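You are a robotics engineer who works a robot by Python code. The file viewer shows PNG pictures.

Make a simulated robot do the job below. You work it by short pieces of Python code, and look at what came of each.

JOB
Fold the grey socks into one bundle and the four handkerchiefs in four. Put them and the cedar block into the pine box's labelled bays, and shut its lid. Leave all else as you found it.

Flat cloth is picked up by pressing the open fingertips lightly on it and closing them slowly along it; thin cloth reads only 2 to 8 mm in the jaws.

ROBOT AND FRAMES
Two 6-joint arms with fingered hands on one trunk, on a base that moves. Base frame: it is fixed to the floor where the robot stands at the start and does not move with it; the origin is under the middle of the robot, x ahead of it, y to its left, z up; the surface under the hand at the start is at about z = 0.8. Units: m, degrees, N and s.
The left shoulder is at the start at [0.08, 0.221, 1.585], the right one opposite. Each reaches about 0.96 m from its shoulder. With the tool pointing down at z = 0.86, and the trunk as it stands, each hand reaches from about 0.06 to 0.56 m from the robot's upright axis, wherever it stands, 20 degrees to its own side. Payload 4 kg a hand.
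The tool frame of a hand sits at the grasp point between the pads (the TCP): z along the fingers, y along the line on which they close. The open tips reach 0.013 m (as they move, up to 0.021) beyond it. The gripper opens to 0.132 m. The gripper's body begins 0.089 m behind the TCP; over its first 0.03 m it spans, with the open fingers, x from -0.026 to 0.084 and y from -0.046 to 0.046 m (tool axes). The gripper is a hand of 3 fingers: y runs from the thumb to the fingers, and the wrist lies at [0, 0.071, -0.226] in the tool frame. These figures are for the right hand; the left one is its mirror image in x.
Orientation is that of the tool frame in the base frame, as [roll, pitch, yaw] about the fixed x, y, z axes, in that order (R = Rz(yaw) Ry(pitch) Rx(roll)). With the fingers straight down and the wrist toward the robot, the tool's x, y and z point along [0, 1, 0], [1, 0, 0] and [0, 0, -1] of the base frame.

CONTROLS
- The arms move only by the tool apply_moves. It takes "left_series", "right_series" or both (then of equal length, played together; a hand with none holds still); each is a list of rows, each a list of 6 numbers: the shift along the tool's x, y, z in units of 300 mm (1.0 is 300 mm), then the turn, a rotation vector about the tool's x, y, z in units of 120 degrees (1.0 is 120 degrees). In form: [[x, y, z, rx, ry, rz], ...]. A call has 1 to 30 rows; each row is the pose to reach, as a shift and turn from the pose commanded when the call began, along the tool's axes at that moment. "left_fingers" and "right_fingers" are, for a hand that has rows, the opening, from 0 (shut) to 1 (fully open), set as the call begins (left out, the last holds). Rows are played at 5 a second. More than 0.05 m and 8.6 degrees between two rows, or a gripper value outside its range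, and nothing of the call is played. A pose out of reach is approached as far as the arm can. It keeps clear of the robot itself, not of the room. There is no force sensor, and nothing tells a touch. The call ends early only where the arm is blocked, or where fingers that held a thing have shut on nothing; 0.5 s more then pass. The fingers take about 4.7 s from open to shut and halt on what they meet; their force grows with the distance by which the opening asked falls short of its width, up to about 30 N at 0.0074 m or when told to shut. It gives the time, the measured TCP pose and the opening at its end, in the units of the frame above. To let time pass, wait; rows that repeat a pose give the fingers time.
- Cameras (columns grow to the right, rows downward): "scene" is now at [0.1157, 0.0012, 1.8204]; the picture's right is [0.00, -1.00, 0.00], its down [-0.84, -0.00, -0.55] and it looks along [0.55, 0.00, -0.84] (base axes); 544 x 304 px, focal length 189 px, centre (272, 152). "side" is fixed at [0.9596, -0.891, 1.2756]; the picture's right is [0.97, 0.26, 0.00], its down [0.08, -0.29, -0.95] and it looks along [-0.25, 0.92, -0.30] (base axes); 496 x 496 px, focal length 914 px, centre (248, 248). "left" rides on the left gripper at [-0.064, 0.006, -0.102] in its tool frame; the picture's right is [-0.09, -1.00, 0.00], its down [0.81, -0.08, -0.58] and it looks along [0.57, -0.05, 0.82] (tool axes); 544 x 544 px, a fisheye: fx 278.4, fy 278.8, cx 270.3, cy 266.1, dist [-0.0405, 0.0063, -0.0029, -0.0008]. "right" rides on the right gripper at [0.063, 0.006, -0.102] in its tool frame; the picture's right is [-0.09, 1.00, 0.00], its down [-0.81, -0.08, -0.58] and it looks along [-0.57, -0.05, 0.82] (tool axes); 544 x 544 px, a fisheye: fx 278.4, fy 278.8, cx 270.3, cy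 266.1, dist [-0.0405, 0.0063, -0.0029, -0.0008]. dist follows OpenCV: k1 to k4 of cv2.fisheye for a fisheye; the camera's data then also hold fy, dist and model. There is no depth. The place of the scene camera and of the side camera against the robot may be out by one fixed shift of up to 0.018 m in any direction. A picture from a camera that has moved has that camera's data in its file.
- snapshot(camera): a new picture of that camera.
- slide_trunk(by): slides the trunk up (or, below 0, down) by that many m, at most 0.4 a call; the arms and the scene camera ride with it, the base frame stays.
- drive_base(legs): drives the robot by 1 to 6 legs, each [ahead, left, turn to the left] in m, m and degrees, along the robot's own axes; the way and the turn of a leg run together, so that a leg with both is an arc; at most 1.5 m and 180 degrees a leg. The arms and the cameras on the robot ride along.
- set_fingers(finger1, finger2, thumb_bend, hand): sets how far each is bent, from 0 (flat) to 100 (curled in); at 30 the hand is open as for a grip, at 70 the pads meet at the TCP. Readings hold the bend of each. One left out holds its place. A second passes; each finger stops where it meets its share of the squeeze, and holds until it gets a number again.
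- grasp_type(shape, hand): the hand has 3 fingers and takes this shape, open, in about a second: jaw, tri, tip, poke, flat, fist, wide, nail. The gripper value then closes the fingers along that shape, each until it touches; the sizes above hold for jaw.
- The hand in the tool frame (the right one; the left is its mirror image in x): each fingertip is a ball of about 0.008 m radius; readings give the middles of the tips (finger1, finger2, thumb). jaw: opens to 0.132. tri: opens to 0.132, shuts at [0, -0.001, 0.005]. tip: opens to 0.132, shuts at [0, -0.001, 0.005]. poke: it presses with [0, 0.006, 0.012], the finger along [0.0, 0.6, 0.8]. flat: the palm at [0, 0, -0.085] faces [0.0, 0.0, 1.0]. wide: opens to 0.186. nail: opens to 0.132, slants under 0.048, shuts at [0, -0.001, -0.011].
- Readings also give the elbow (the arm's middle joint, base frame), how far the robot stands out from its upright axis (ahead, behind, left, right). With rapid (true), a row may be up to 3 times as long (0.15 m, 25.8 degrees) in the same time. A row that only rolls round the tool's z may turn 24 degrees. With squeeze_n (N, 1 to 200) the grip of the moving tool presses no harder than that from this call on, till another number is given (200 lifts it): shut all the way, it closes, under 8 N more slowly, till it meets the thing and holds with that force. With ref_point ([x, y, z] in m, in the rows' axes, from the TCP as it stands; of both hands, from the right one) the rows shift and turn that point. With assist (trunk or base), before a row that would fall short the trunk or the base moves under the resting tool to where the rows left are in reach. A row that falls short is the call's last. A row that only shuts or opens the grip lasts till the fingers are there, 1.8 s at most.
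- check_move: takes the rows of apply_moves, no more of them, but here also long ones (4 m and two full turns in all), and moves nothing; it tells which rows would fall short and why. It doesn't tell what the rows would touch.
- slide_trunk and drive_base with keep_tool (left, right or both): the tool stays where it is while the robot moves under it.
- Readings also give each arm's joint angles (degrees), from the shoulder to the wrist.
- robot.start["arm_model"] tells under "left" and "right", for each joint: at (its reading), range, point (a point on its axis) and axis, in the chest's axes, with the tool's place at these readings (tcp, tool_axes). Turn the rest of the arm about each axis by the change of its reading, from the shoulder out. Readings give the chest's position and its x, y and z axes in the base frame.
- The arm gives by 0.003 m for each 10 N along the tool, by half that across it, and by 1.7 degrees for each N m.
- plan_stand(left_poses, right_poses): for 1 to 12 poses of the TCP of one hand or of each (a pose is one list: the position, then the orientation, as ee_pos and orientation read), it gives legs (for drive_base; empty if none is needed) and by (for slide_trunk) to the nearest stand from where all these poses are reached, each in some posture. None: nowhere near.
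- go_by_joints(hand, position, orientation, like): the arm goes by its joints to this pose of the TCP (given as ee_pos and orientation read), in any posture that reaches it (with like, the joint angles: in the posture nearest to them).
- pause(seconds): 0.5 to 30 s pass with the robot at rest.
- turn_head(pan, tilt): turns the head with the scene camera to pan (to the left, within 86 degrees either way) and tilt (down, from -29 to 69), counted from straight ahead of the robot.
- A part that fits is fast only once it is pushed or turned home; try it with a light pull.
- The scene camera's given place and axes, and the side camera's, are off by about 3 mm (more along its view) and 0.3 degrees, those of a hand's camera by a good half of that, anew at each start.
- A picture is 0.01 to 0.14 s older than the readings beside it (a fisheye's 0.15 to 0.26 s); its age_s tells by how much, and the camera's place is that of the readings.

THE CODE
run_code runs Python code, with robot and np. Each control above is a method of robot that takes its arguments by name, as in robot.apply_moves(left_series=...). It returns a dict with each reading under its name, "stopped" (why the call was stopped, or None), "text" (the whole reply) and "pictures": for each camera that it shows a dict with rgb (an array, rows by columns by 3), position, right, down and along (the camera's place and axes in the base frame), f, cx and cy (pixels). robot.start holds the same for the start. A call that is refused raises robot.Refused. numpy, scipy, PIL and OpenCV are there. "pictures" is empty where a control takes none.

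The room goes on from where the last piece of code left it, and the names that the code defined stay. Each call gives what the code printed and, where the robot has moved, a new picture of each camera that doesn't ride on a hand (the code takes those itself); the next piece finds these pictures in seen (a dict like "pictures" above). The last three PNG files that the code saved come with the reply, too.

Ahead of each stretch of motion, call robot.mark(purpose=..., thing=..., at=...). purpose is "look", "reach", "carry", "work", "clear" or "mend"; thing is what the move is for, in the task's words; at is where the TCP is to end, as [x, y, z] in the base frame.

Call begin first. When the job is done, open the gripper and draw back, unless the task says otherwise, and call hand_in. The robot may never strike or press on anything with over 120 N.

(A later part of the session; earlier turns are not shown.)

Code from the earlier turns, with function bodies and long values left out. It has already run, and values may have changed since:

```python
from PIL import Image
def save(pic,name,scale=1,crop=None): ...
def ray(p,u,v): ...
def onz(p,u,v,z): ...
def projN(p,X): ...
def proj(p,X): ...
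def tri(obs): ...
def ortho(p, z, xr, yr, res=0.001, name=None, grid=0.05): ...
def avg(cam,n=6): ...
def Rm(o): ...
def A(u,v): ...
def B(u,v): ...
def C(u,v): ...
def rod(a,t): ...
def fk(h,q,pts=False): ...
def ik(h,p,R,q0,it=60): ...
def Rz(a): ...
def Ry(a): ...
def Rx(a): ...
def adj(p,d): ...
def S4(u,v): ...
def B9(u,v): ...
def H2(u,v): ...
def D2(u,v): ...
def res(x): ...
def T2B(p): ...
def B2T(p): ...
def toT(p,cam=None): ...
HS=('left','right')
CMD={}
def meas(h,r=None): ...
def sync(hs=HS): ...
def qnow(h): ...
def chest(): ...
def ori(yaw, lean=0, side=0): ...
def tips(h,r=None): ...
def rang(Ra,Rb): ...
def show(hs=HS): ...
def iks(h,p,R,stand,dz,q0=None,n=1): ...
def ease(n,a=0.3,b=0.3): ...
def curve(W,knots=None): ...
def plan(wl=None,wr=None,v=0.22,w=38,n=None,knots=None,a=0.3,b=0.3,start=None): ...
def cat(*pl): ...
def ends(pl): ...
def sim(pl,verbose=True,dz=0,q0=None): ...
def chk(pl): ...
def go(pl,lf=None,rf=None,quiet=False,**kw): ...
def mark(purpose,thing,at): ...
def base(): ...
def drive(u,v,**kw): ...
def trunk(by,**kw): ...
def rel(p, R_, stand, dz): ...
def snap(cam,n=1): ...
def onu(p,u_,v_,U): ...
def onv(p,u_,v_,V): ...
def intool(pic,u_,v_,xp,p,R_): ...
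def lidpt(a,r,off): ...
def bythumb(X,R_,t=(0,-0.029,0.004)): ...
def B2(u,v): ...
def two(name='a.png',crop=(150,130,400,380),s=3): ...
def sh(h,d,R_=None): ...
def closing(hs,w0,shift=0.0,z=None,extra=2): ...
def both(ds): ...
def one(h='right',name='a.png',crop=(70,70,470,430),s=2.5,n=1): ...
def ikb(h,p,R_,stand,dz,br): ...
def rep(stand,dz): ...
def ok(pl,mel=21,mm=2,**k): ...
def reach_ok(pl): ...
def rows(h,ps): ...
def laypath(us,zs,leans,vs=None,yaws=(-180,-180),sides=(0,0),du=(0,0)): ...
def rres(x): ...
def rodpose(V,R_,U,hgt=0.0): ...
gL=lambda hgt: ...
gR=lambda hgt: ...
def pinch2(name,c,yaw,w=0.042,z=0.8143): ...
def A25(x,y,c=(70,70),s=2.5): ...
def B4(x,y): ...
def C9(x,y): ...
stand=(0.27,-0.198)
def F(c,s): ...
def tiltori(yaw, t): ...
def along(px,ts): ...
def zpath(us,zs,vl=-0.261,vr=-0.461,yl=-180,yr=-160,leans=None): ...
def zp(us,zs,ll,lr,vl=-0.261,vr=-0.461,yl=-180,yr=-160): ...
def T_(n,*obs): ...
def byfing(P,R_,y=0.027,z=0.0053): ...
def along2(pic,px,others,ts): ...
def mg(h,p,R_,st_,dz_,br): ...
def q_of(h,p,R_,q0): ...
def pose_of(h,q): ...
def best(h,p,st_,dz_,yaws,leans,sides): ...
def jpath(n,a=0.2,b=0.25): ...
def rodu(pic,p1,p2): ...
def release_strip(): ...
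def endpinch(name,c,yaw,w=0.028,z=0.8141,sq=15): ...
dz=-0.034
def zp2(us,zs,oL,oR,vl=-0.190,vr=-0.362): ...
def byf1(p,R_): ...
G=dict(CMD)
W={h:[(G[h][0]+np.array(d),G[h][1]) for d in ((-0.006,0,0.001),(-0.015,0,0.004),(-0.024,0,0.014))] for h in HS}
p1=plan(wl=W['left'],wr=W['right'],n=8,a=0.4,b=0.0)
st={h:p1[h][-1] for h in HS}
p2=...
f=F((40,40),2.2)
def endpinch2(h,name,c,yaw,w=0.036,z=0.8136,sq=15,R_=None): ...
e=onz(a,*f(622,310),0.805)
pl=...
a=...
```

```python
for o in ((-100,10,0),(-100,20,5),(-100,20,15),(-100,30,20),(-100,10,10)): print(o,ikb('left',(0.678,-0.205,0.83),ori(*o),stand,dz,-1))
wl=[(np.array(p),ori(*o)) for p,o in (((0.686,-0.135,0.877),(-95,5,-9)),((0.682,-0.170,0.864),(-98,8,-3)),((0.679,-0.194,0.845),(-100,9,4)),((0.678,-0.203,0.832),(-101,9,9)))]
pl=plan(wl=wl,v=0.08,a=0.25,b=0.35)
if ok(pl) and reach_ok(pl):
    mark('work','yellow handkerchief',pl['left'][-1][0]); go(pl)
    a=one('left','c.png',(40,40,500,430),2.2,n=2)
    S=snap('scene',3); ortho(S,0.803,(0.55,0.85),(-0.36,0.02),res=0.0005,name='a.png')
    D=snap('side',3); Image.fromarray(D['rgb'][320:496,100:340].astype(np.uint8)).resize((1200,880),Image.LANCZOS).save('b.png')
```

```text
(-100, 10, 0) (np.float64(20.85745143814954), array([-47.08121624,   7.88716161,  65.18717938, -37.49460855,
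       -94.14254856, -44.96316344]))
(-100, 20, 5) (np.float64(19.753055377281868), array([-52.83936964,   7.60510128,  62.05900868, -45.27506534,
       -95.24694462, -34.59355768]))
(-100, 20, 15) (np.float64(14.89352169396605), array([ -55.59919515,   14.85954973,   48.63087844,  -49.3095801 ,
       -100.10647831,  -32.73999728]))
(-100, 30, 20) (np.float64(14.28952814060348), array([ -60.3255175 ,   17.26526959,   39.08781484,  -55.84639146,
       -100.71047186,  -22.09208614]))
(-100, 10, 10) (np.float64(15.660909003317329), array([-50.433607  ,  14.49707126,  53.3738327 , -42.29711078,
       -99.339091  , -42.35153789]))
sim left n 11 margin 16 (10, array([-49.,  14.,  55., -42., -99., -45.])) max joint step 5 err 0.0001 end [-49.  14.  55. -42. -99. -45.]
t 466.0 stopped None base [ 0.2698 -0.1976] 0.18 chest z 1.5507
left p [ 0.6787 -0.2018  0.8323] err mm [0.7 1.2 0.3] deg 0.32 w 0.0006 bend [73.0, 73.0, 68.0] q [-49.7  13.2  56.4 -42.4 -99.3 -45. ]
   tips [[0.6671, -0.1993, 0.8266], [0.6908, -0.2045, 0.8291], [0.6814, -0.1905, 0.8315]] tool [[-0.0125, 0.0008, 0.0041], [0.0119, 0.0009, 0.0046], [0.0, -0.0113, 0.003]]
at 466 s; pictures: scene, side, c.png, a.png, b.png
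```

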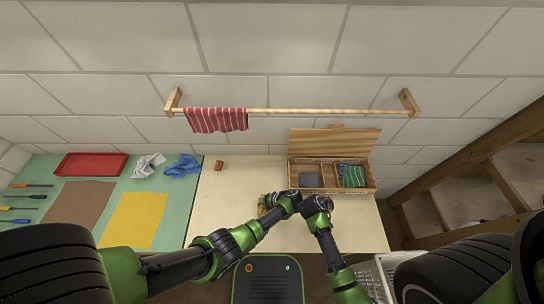

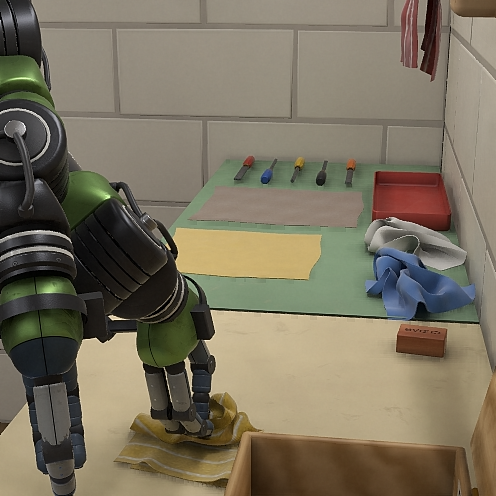

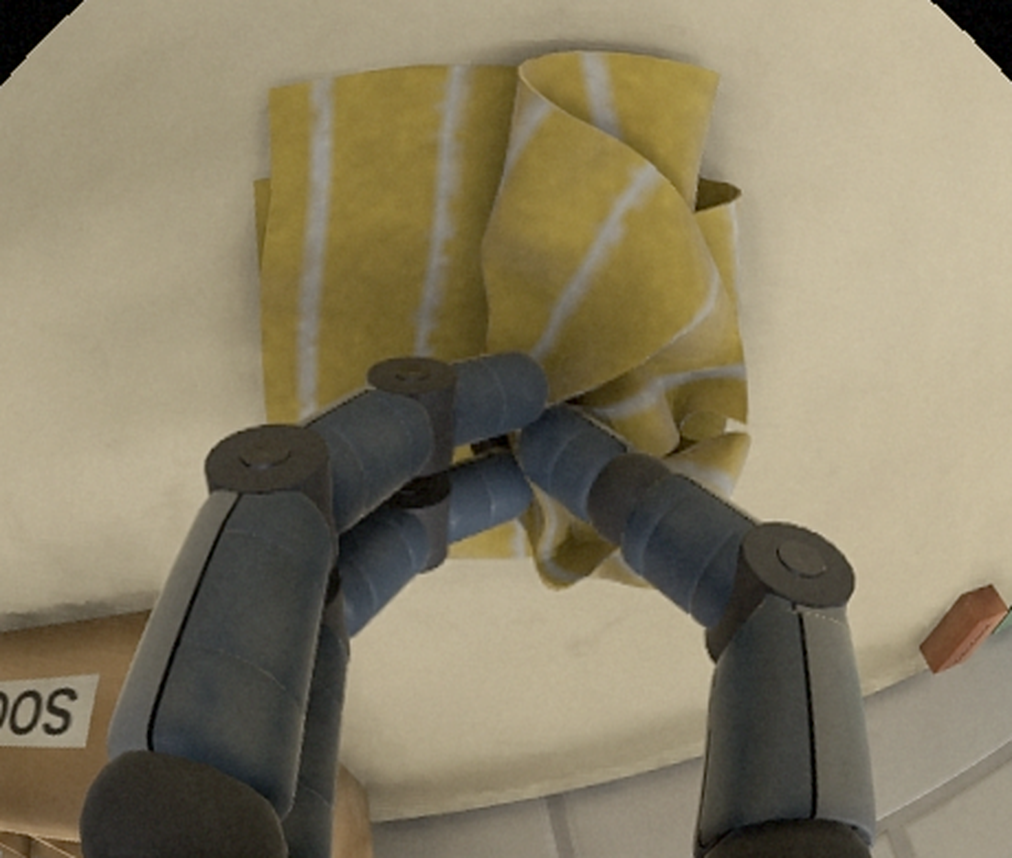

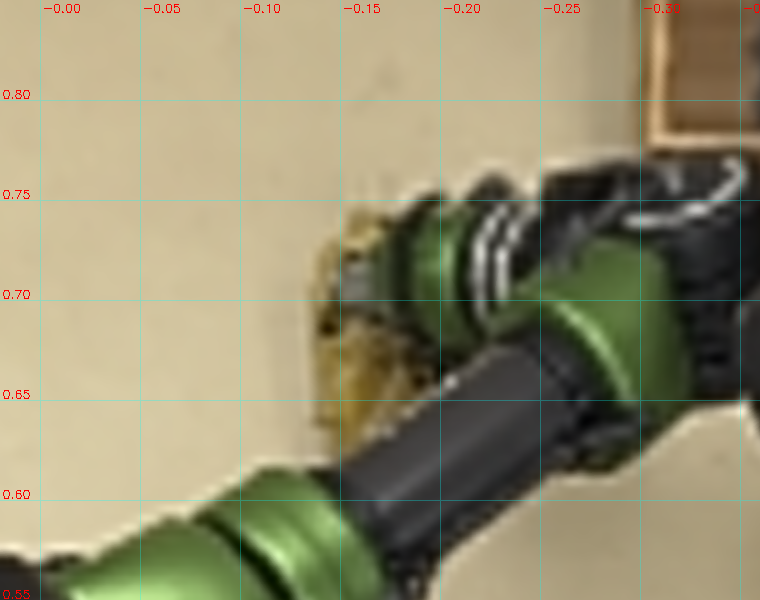

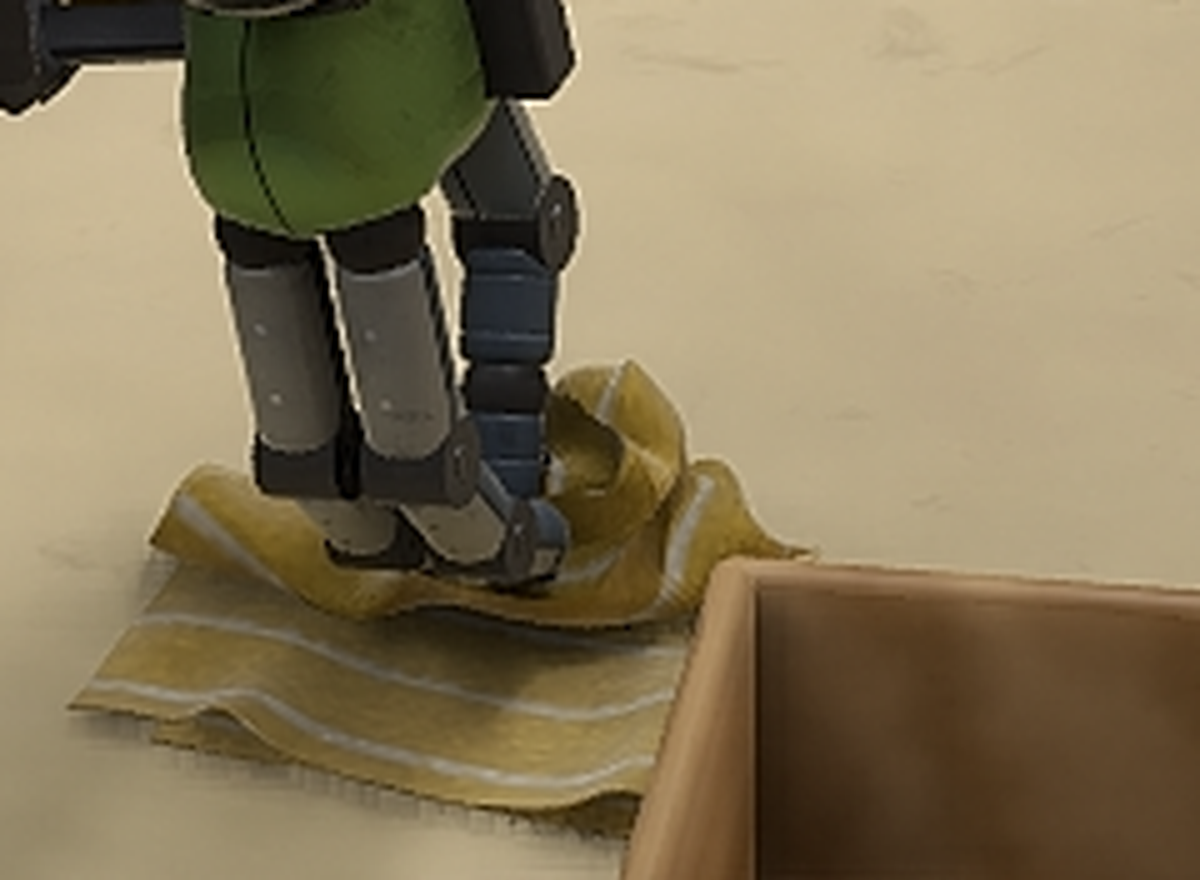

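```python
pl=plan(wl=[(np.array([0.674,-0.215,0.836]),ori(-102,9,7)),(np.array([0.670,-0.230,0.833]),ori(-103,9,5))],
        wr=[(np.array([0.618,-0.455,0.905]),ori(108,4,0)),(np.array([0.616,-0.48,0.905]),ori(105,4,0))],v=0.07)
if ok(pl) and reach_ok(pl):
    mark('work','yellow handkerchief',pl['left'][-1][0]); go(pl)
    a=one('left','c.png',(40,40,500,430),2.2,n=2)
    D=snap('side',3); Image.fromarray(D['rgb'][320:496,100:340].astype(np.uint8)).resize((1200,880),Image.LANCZOS).save('b.png')
```

```text
sim left n 6 margin 16 (1, array([-50.,  13.,  57., -41., -99., -46.])) max joint step 1 err 0.0001 end [-51.  13.  57. -40. -97. -45.]
sim right n 6 margin 35 (0, array([-15., -21., 108., -41., -80., -90.])) max joint step 3 err 0.0001 end [ -2. -22. 108. -40. -76. -95.]
t 467.8 stopped None base [ 0.2698 -0.1976] 0.18 chest z 1.5507
left p [ 0.6709 -0.2288  0.8326] err mm [ 0.9  1.2 -0.4] deg 0.44 w 0.0006 bend [73.0, 73.0, 68.0] q [-51.7  13.1  57.7 -39.9 -97.9 -44.4]
   tips [[0.6594, -0.2263, 0.8268], [0.6829, -0.2321, 0.8296], [0.6739, -0.2176, 0.8311]] tool [[-0.0125, 0.0008, 0.0041], [0.0119, 0.0009, 0.0046], [0.0, -0.0113, 0.003]]
right p [ 0.6163 -0.4794  0.9053] err mm [0.3 0.6 0.3] deg 0.24 w 0.0264 bend [63.0, 63.0, 62.0] q [ -1.9 -22.4 108.7 -40.1 -75.8 -95. ]
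   tips [[0.6, -0.4637, 0.899], [0.623, -0.4561, 0.9008], [0.6225, -0.4994, 0.9022]] tool [[0.0121, 0.0194, 0.0052], [-0.0121, 0.0208, 0.005], [-0.0006, -0.0209, 0.0034]]
at 468 s; pictures: scene, side, c.png, b.png
```

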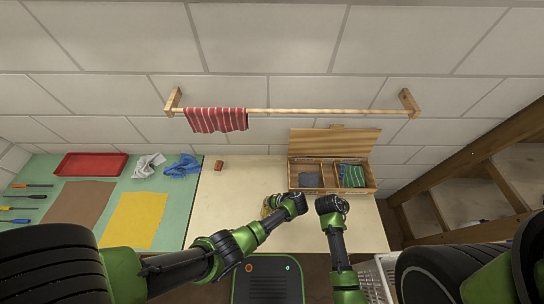

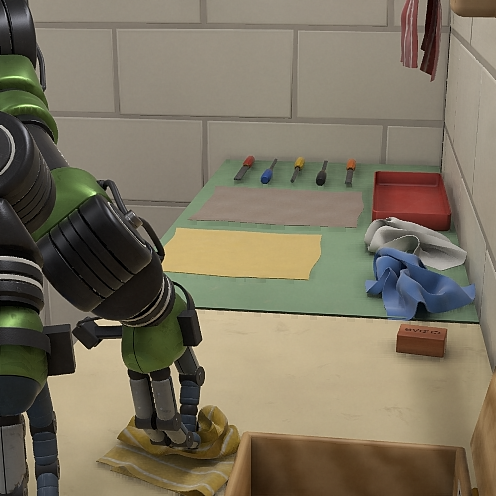

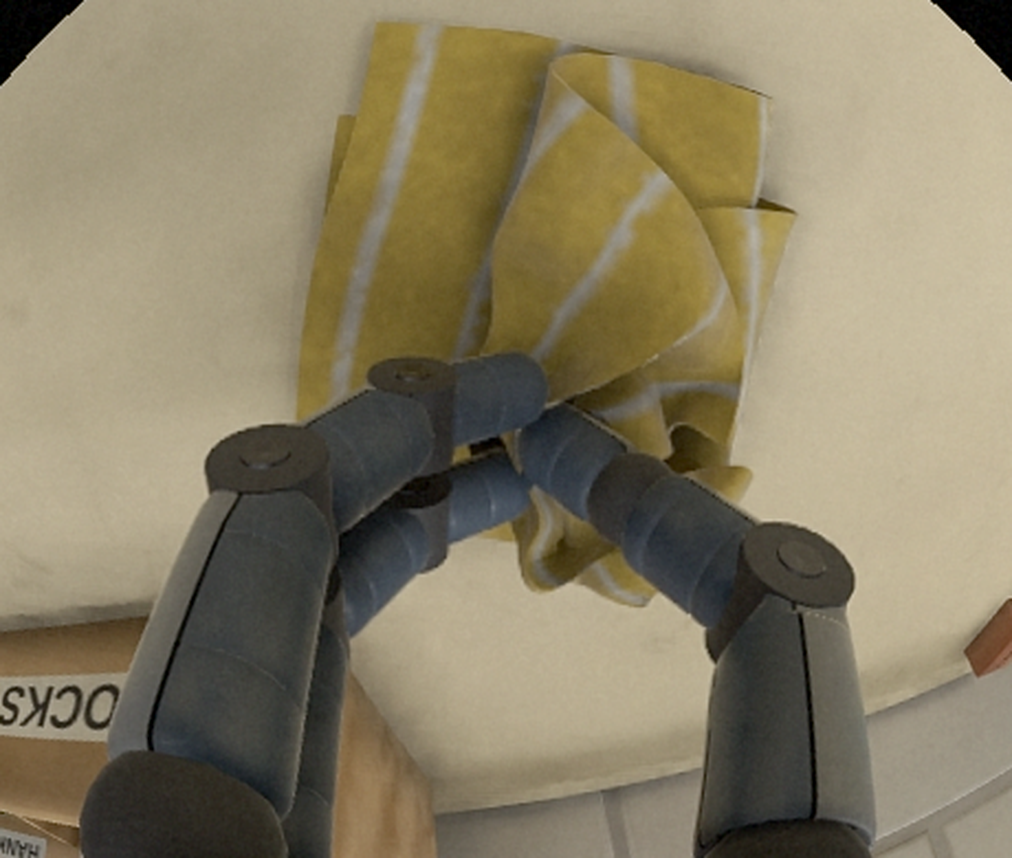

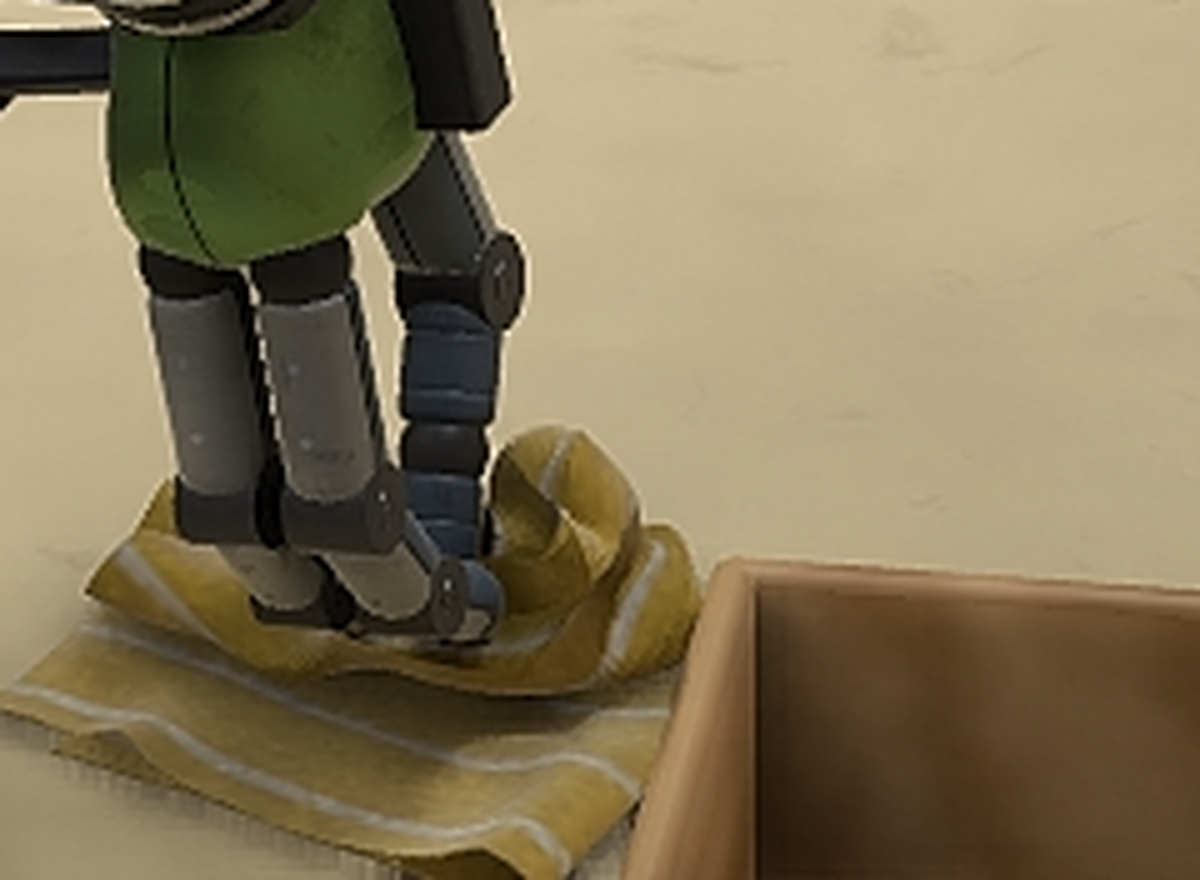

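```python
W1=[(np.array(p),ori(*o)) for p,o in (((0.672,-0.195,0.885),(-100,9,-6)),((0.676,-0.125,0.958),(-96,8,-14)),((0.68,-0.055,1.015),(-93,6,-14)),((0.68,-0.030,1.030),(-92,6,-12)))]
W2=[(np.array(p),ori(*o)) for p,o in (((0.68,-0.075,1.003),(-92,6,-14)),((0.68,-0.13,0.958),(-92,6,-15)),((0.68,-0.178,0.917),(-92,6,-14)),((0.68,-0.208,0.893),(-92,6,-12)))]
p1=plan(wl=W1,v=0.15,a=0.25,b=0.45)
p2=plan(wl=W2,v=0.11,a=0.3,b=0.35,start={'left':p1['left'][-1]})
pl=cat(p1,p2)
if ok(pl) and reach_ok(pl):
    mark('mend','yellow handkerchief',p1['left'][-1][0]); go(p1)
    a=one('left','c.png',(40,40,500,430),2.2,n=2)
    D=snap('side',3); Image.fromarray(D['rgb'][170:450,100:340].astype(np.uint8)).resize((960,1120),Image.LANCZOS).save('b.png')
```

```text
sim left n 28 margin 6 (13, array([ -13.,   -8.,  120.,  -31., -109.,  -86.])) max joint step 9 err 0.0000 end [ -39.    3.   85.  -26. -101.  -52.]
t 471.2 stopped None base [ 0.2698 -0.1976] 0.18 chest z 1.5507
left p [ 0.6796 -0.0293  1.0307] err mm [-0.4  0.7  0.7] deg 0.16 w 0.0004 bend [73.0, 73.0, 68.0] q [ -13.9   -8.9  120.5  -30.8 -109.5  -86.1]
   tips [[0.6676, -0.0308, 1.0255], [0.6919, -0.0312, 1.0277], [0.6803, -0.0188, 1.0255]] tool [[-0.0125, 0.0008, 0.0041], [0.0119, 0.0009, 0.0046], [0.0, -0.0113, 0.003]]
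at 472 s; pictures: scene, side, c.png, b.png
```

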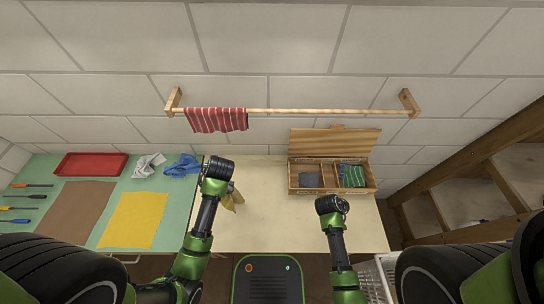

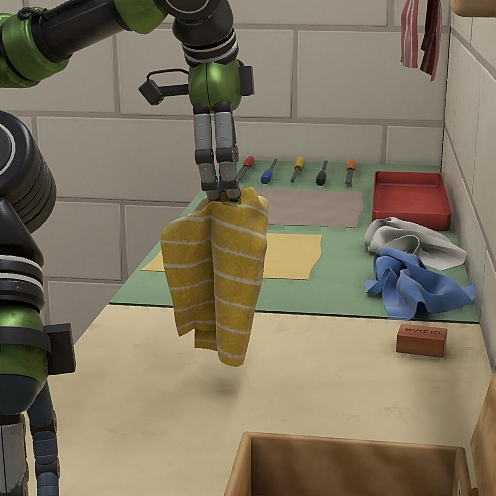

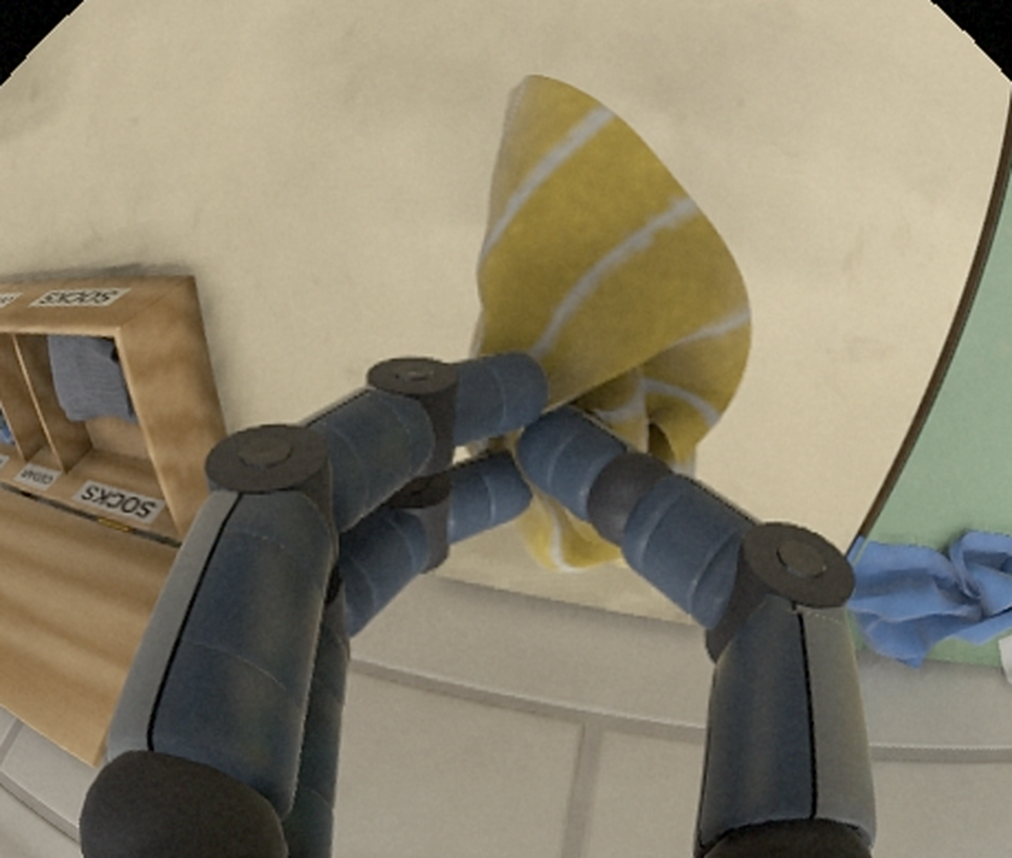

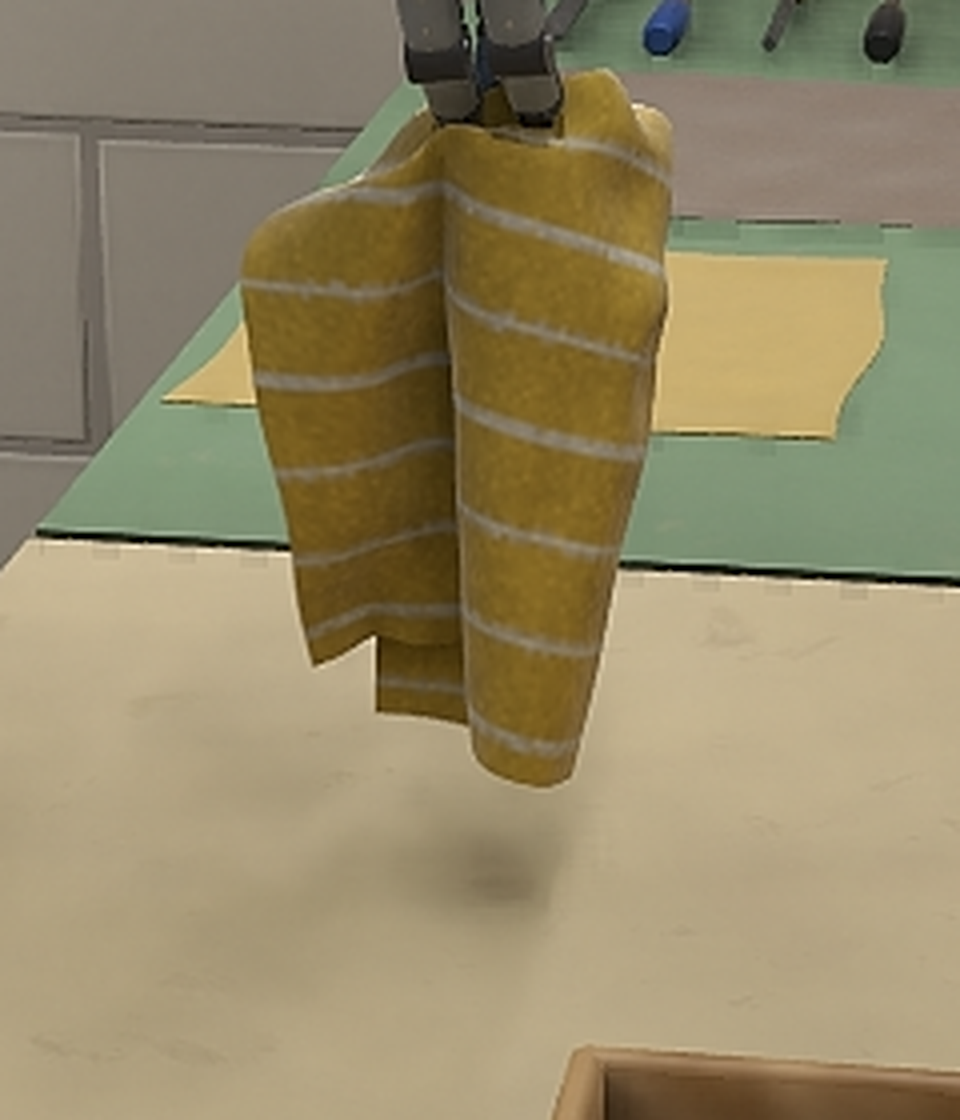

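```python
S=snap('scene',6); Image.fromarray(S['rgb'][165:230,195:275].astype(np.uint8)).resize((1120,910),Image.BICUBIC).save('a.png')
b=snap('right',3); print([proj(b,np.array(p)) for p in ((0.68,-0.03,1.0),(0.68,-0.03,0.83))])
im=(255*(b['rgb']/255.)**0.75).astype(np.uint8); Image.fromarray(im).resize((1088,1088),Image.LANCZOS).save('b.png')
a=one('left','c.png',(230,130,420,320),5.5,n=4)
```

```text
[array([584.32888161, 384.03225763]), array([543.23910324, 300.63041027])]
at 474 s; pictures: a.png, b.png, c.png
```

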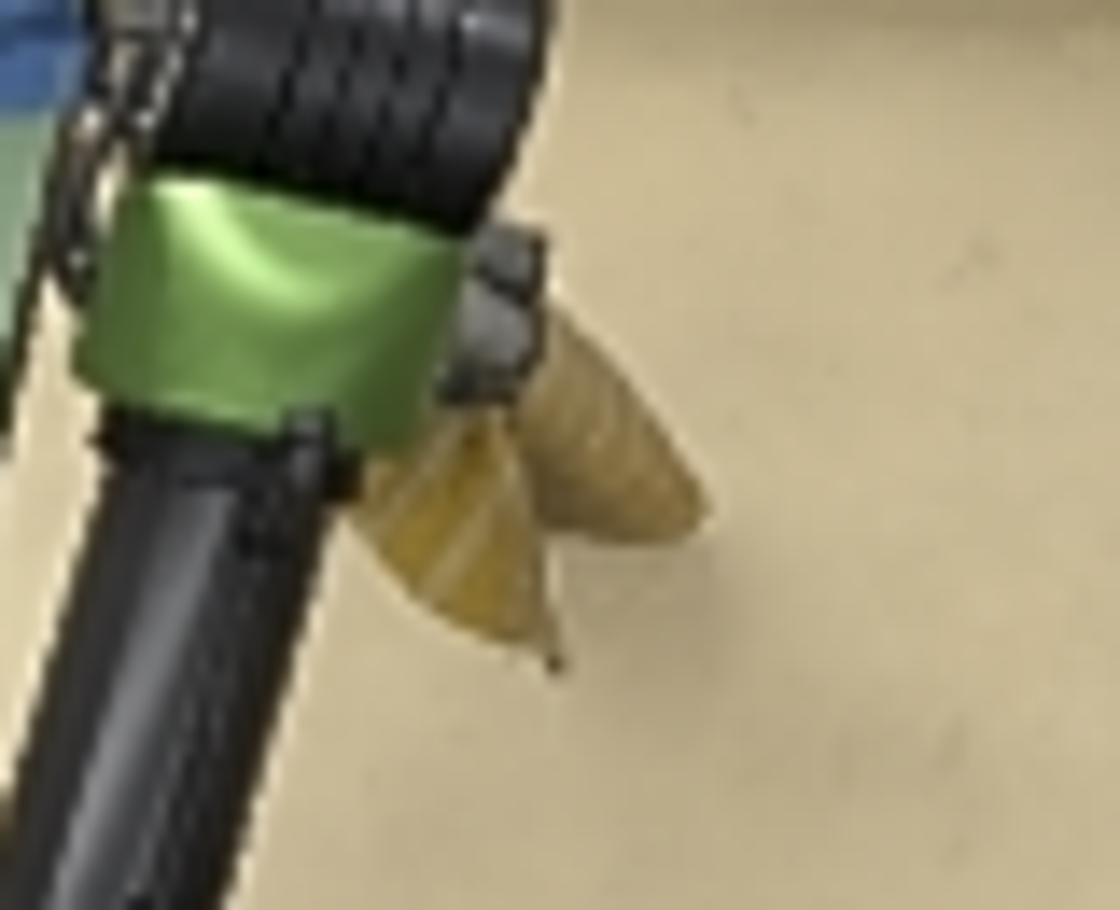

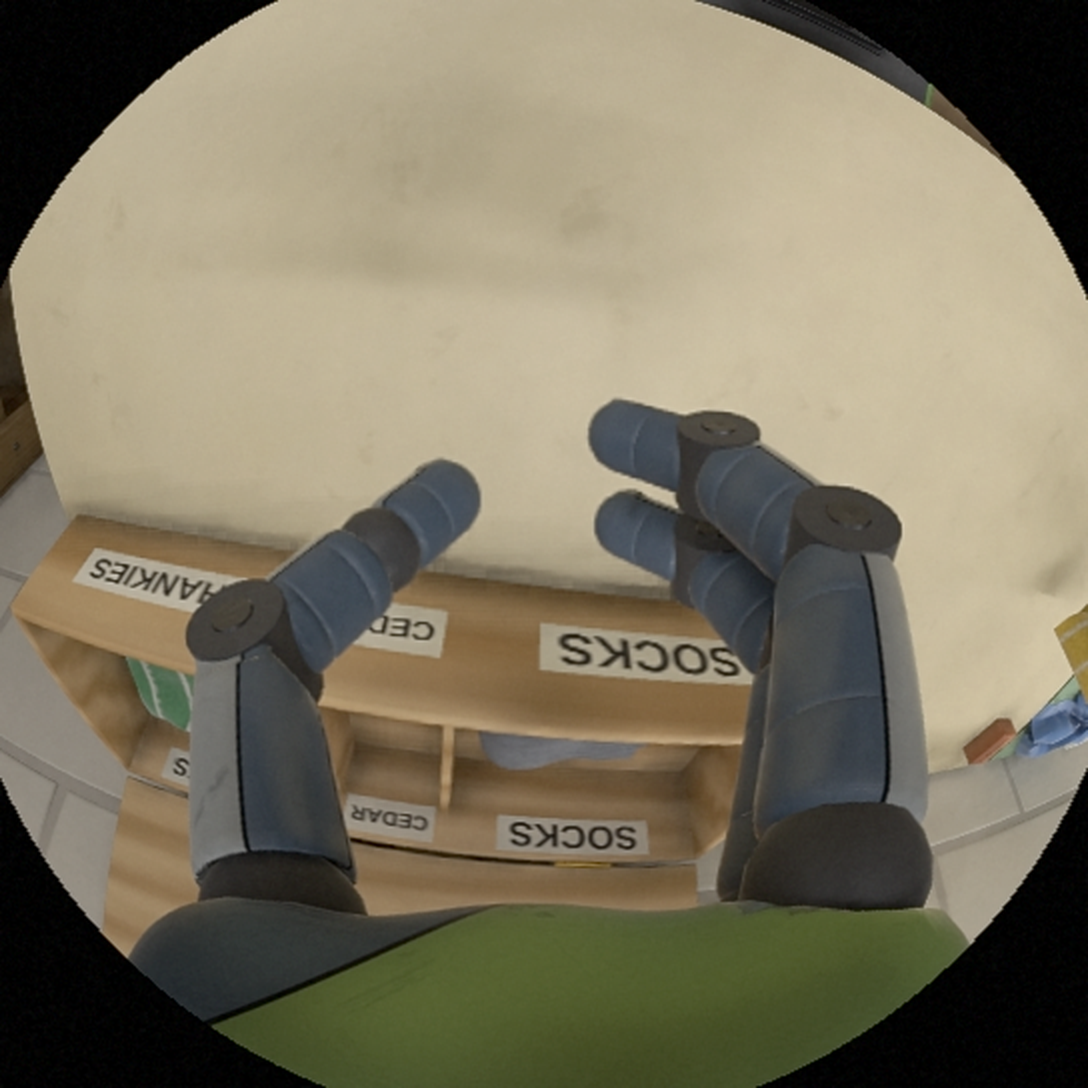

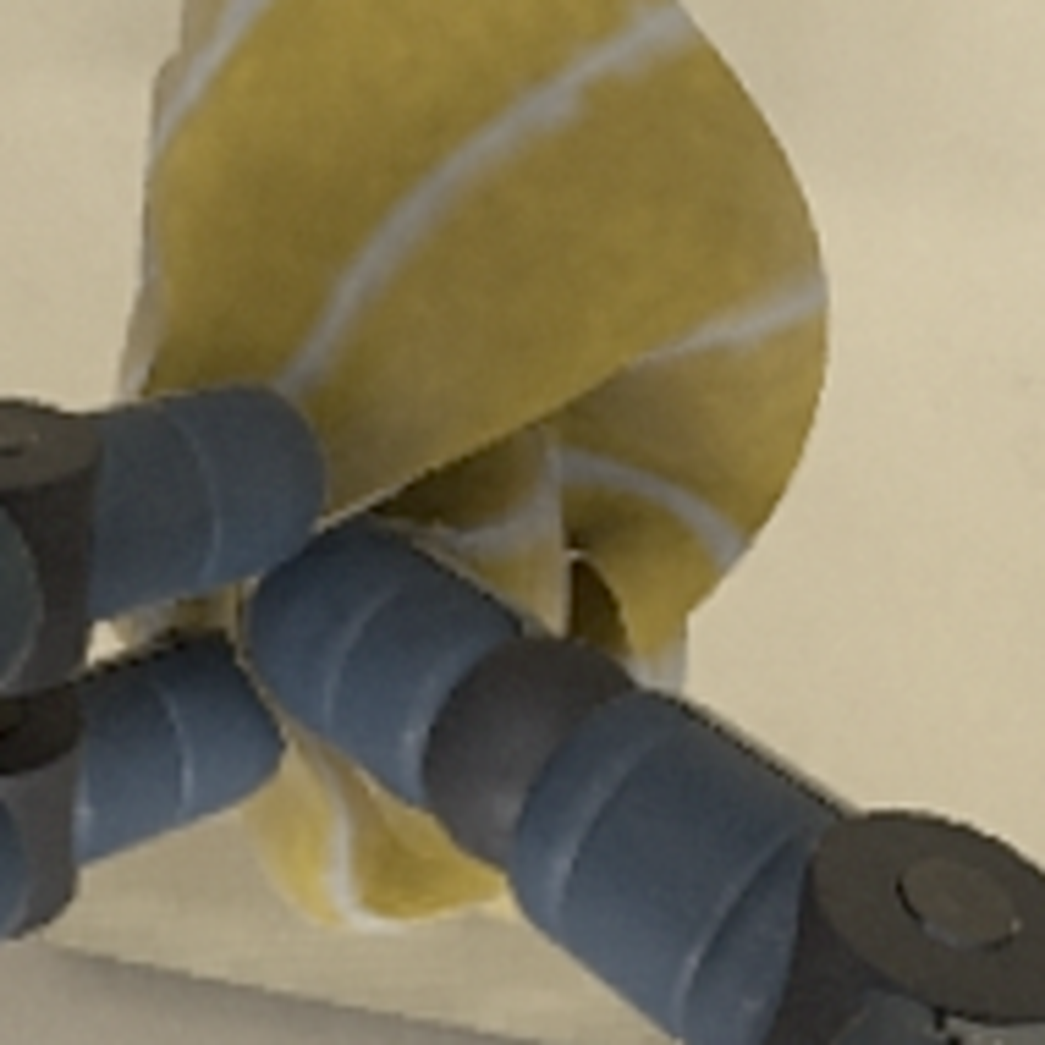

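```python
D=snap('side',4); fs=F((195,165),14); fd=F((100,170),4)
T_('near corner',(S,*fs(555,665)),(D,*fd(313,665)))
for xy in ((545,785),(575,770),(500,778),(472,755)): T_('far %s'%(xy,),(S,*fs(706,512)),(D,*fd(*xy)))
for xy in ((640,546),(545,528)):
    for xy2 in ((472,755),(500,778),(460,722)): T_('mid %s %s'%(xy,xy2),(S,*fs(*xy)),(D,*fd(*xy2)))
im=D['rgb'][290:380,160:270]; im=(255*(im/255.)**0.8).astype(np.uint8); Image.fromarray(im).resize((1100,900),Image.LANCZOS).save('b.png')
```

```text
near corner [ 0.627 -0.035  0.859] [0.005 0.005]
far (545, 785) [ 0.695 -0.077  0.84 ] [0.0028 0.0028]
far (575, 770) [ 0.699 -0.076  0.843] [0.0075 0.0075]
far (500, 778) [ 0.688 -0.08   0.846] [0.0026 0.0026]
far (472, 755) [ 0.682 -0.082  0.854] [0.0049 0.0049]
mid (640, 546) (472, 755) [ 0.676 -0.057  0.842] [0.003 0.003]
mid (640, 546) (500, 778) [ 0.681 -0.054  0.833] [0.0005 0.0005]
mid (640, 546) (460, 722) [ 0.673 -0.058  0.852] [0.0028 0.0028]
mid (545, 528) (472, 755) [ 0.678 -0.023  0.831] [0.0113 0.0113]
mid (545, 528) (500, 778) [ 0.683 -0.02   0.821] [0.0089 0.0089]
mid (545, 528) (460, 722) [ 0.674 -0.025  0.842] [0.011 0.011]
at 474 s; pictures: b.png
```

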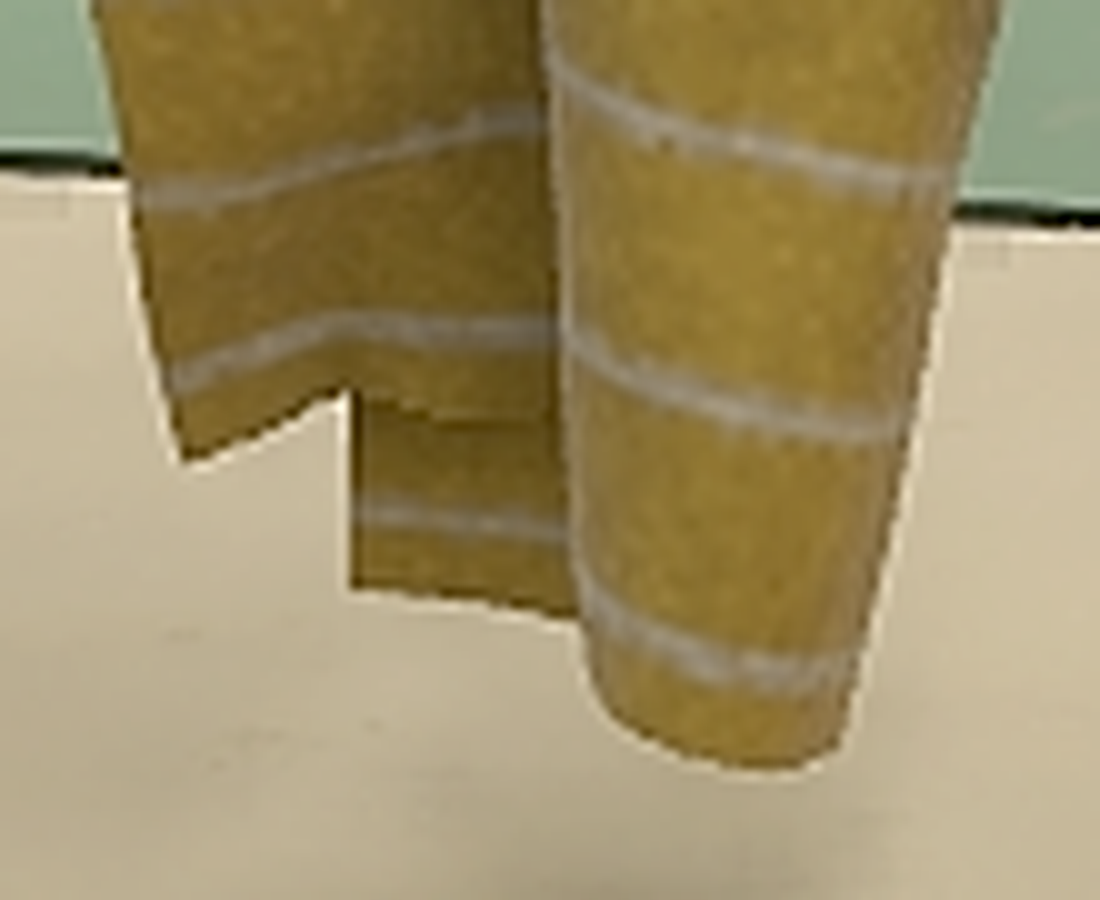

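```python
W2=[(np.array(p),ori(*o)) for p,o in (((0.672,-0.055,1.003),(-90,7,-14)),((0.655,-0.098,0.970),(-88,8,-17)),((0.644,-0.155,0.938),(-88,9,-18)),((0.644,-0.215,0.908),(-89,9,-17)),((0.648,-0.272,0.886),(-90,9,-15)))]
p2=plan(wl=W2,v=0.10,a=0.25,b=0.3)
if ok(p2) and reach_ok(p2):
    mark('work','yellow handkerchief',p2['left'][-1][0]); go(p2)
    a=one('left','c.png',(40,20,520,430),2.2,n=2)
    S=snap('scene',3); ortho(S,0.803,(0.52,0.85),(-0.40,0.0),res=0.0005,name='a.png')
    D=snap('side',3); Image.fromarray(D['rgb'][300:496,60:300].astype(np.uint8)).resize((1200,980),Image.LANCZOS).save('b.png')
```

```text
sim left n 19 margin 6 (0, array([ -14.,   -8.,  119.,  -30., -109.,  -86.])) max joint step 4 err 0.0000 end [ -49.    4.   82.  -22. -100.  -38.]
t 477.8 stopped None base [ 0.2698 -0.1976] 0.18 chest z 1.5507
left p [ 0.6486 -0.2713  0.8855] err mm [ 0.6  0.7 -0.5] deg 0.47 w 0.0004 bend [73.0, 73.0, 68.0] q [ -49.4    4.    82.3  -22.2 -101.1  -37.6]
   tips [[0.6369, -0.2736, 0.8799], [0.6611, -0.2728, 0.8831], [0.649, -0.2611, 0.8798]] tool [[-0.0125, 0.0008, 0.0041], [0.0119, 0.0009, 0.0046], [0.0, -0.0113, 0.003]]
at 478 s; pictures: scene, side, c.png, a.png, b.png
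```

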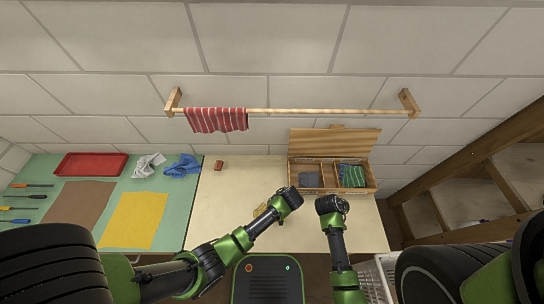

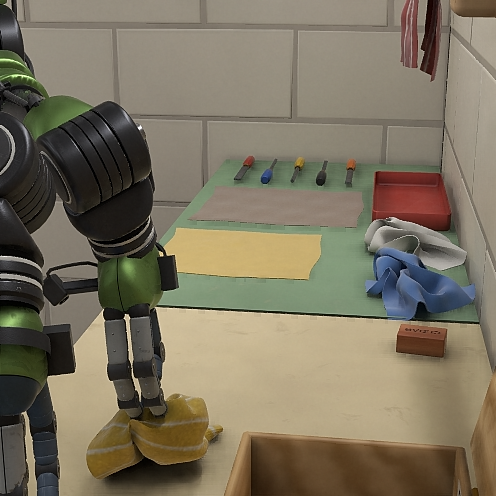

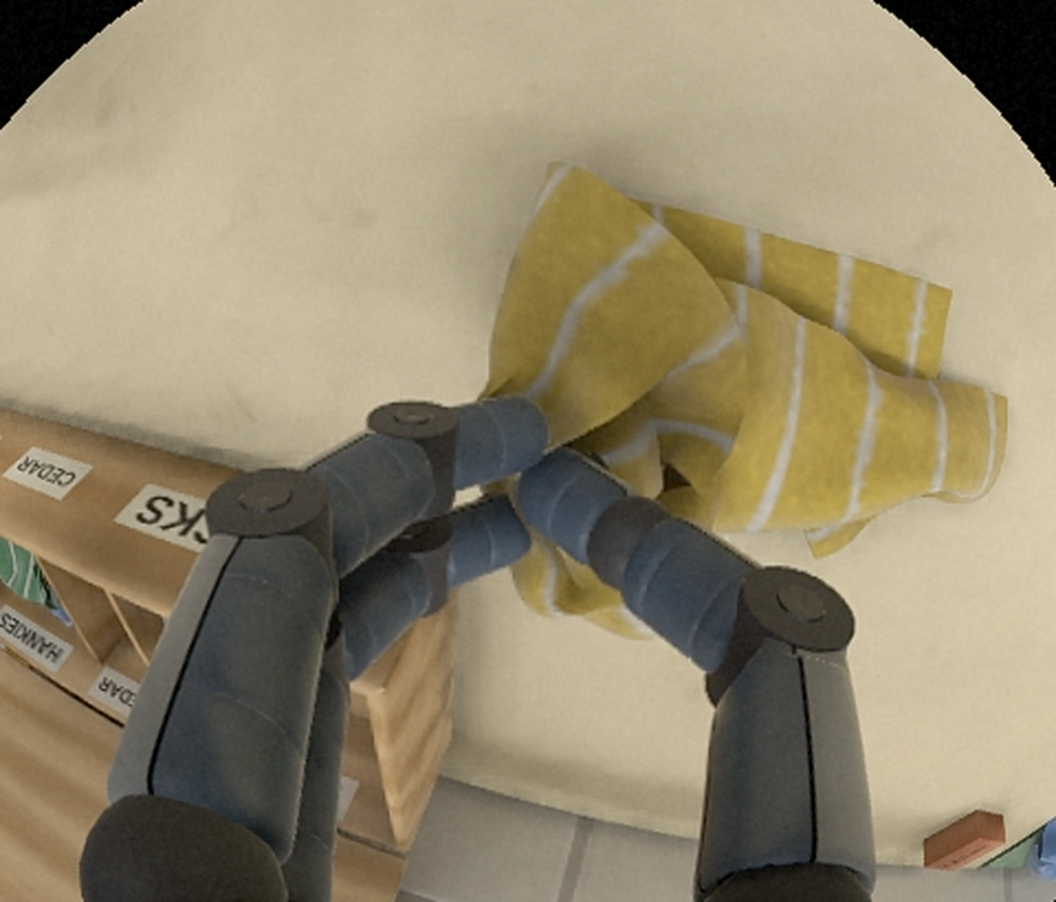

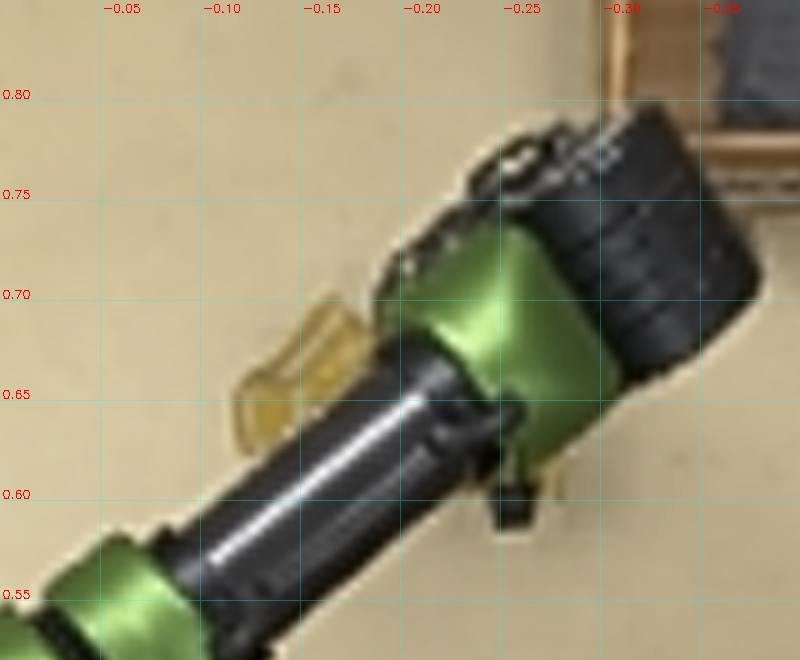

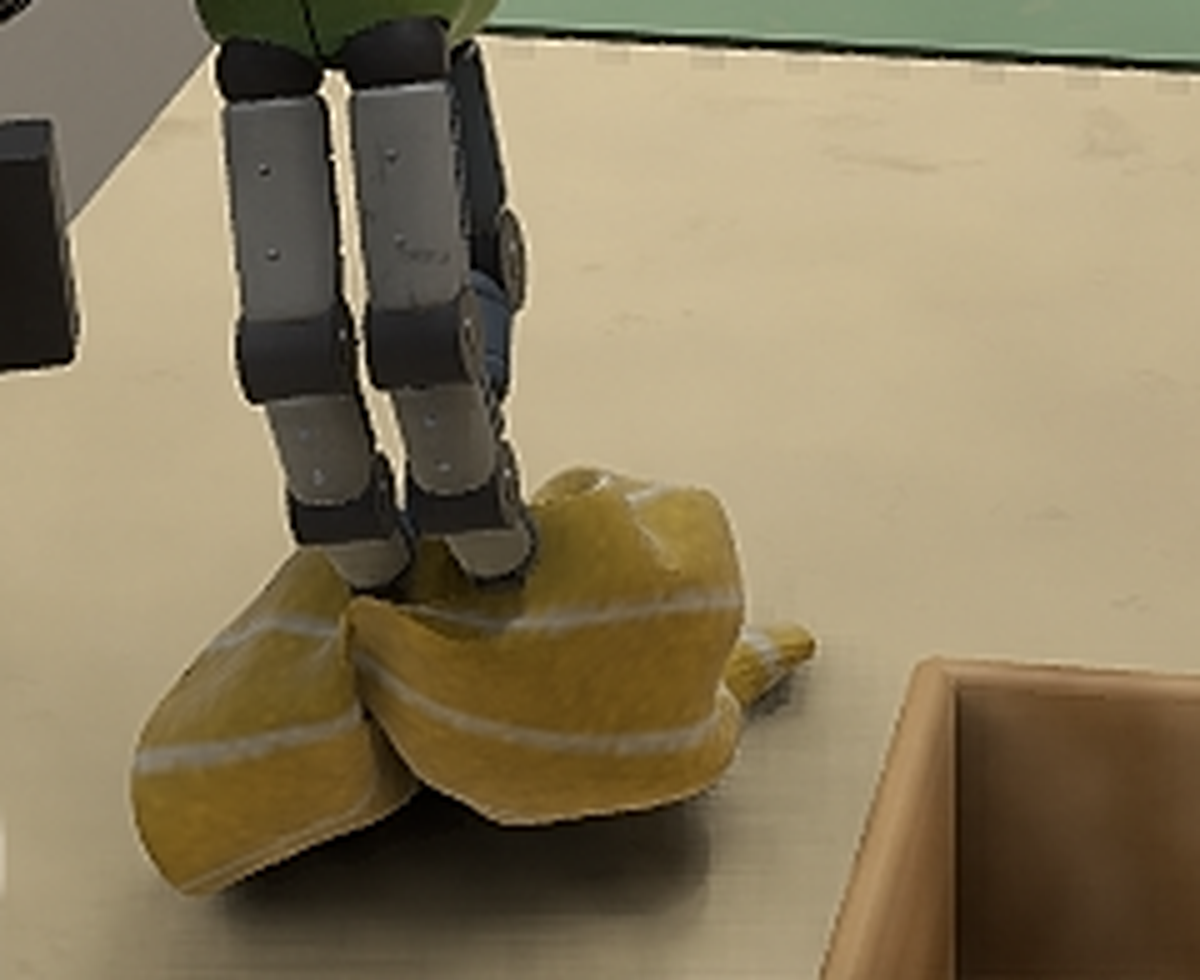

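```python
W1=[(np.array(p),ori(*o)) for p,o in (((0.635,-0.225,0.95),(-97,12,-20)),((0.605,-0.175,1.012),(-118,10,-20)),((0.58,-0.150,1.035),(-155,2,-8)))]
p1=plan(wl=W1,v=0.14,w=36,a=0.25,b=0.45)
W2=[(np.array(p),ori(*o)) for p,o in (((0.615,-0.15,1.003),(-157,3,-6)),((0.68,-0.152,0.955),(-160,5,-4)),((0.75,-0.155,0.89),(-168,8,-2)),((0.80,-0.16,0.83),(-178,10,0)))]
p2=plan(wl=W2,v=0.11,a=0.3,b=0.35,start={'left':p1['left'][-1]})
if ok(cat(p1,p2)) and reach_ok(cat(p1,p2)):
    mark('mend','yellow handkerchief',p1['left'][-1][0]); go(p1)
    a=one('left','c.png',(40,40,500,500),2.2,n=2)
    S=snap('scene',4); Image.fromarray(S['rgb'][175:250,220:310].astype(np.uint8)).resize((1080,900),Image.BICUBIC).save('a.png')
    D=snap('side',3); Image.fromarray(D['rgb'][170:470,0:240].astype(np.uint8)).resize((960,1200),Image.LANCZOS).save('b.png')
```

```text
sim left n 38 margin 13 (4, array([ -45.,  -10.,  109.,  -26., -102.,  -52.])) max joint step 7 err 0.0001 end [ -28.    6.   66.  -43.  -34. -121.]
t 482.2 stopped None base [ 0.2698 -0.1976] 0.18 chest z 1.5507
left p [ 0.5796 -0.1497  1.0348] err mm [-0.4  0.3 -0.2] deg 0.41 w 0.0004 bend [73.0, 73.0, 68.0] q [ -47.7  -22.   130.3  -34.5  -88.1 -109.1]
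   tips [[0.5737, -0.1394, 1.029], [0.584, -0.1613, 1.032], [0.5899, -0.1453, 1.0316]] tool [[-0.0125, 0.0008, 0.0041], [0.0119, 0.0009, 0.0046], [0.0, -0.0113, 0.003]]
at 482 s; pictures: scene, side, c.png, a.png, b.png
```

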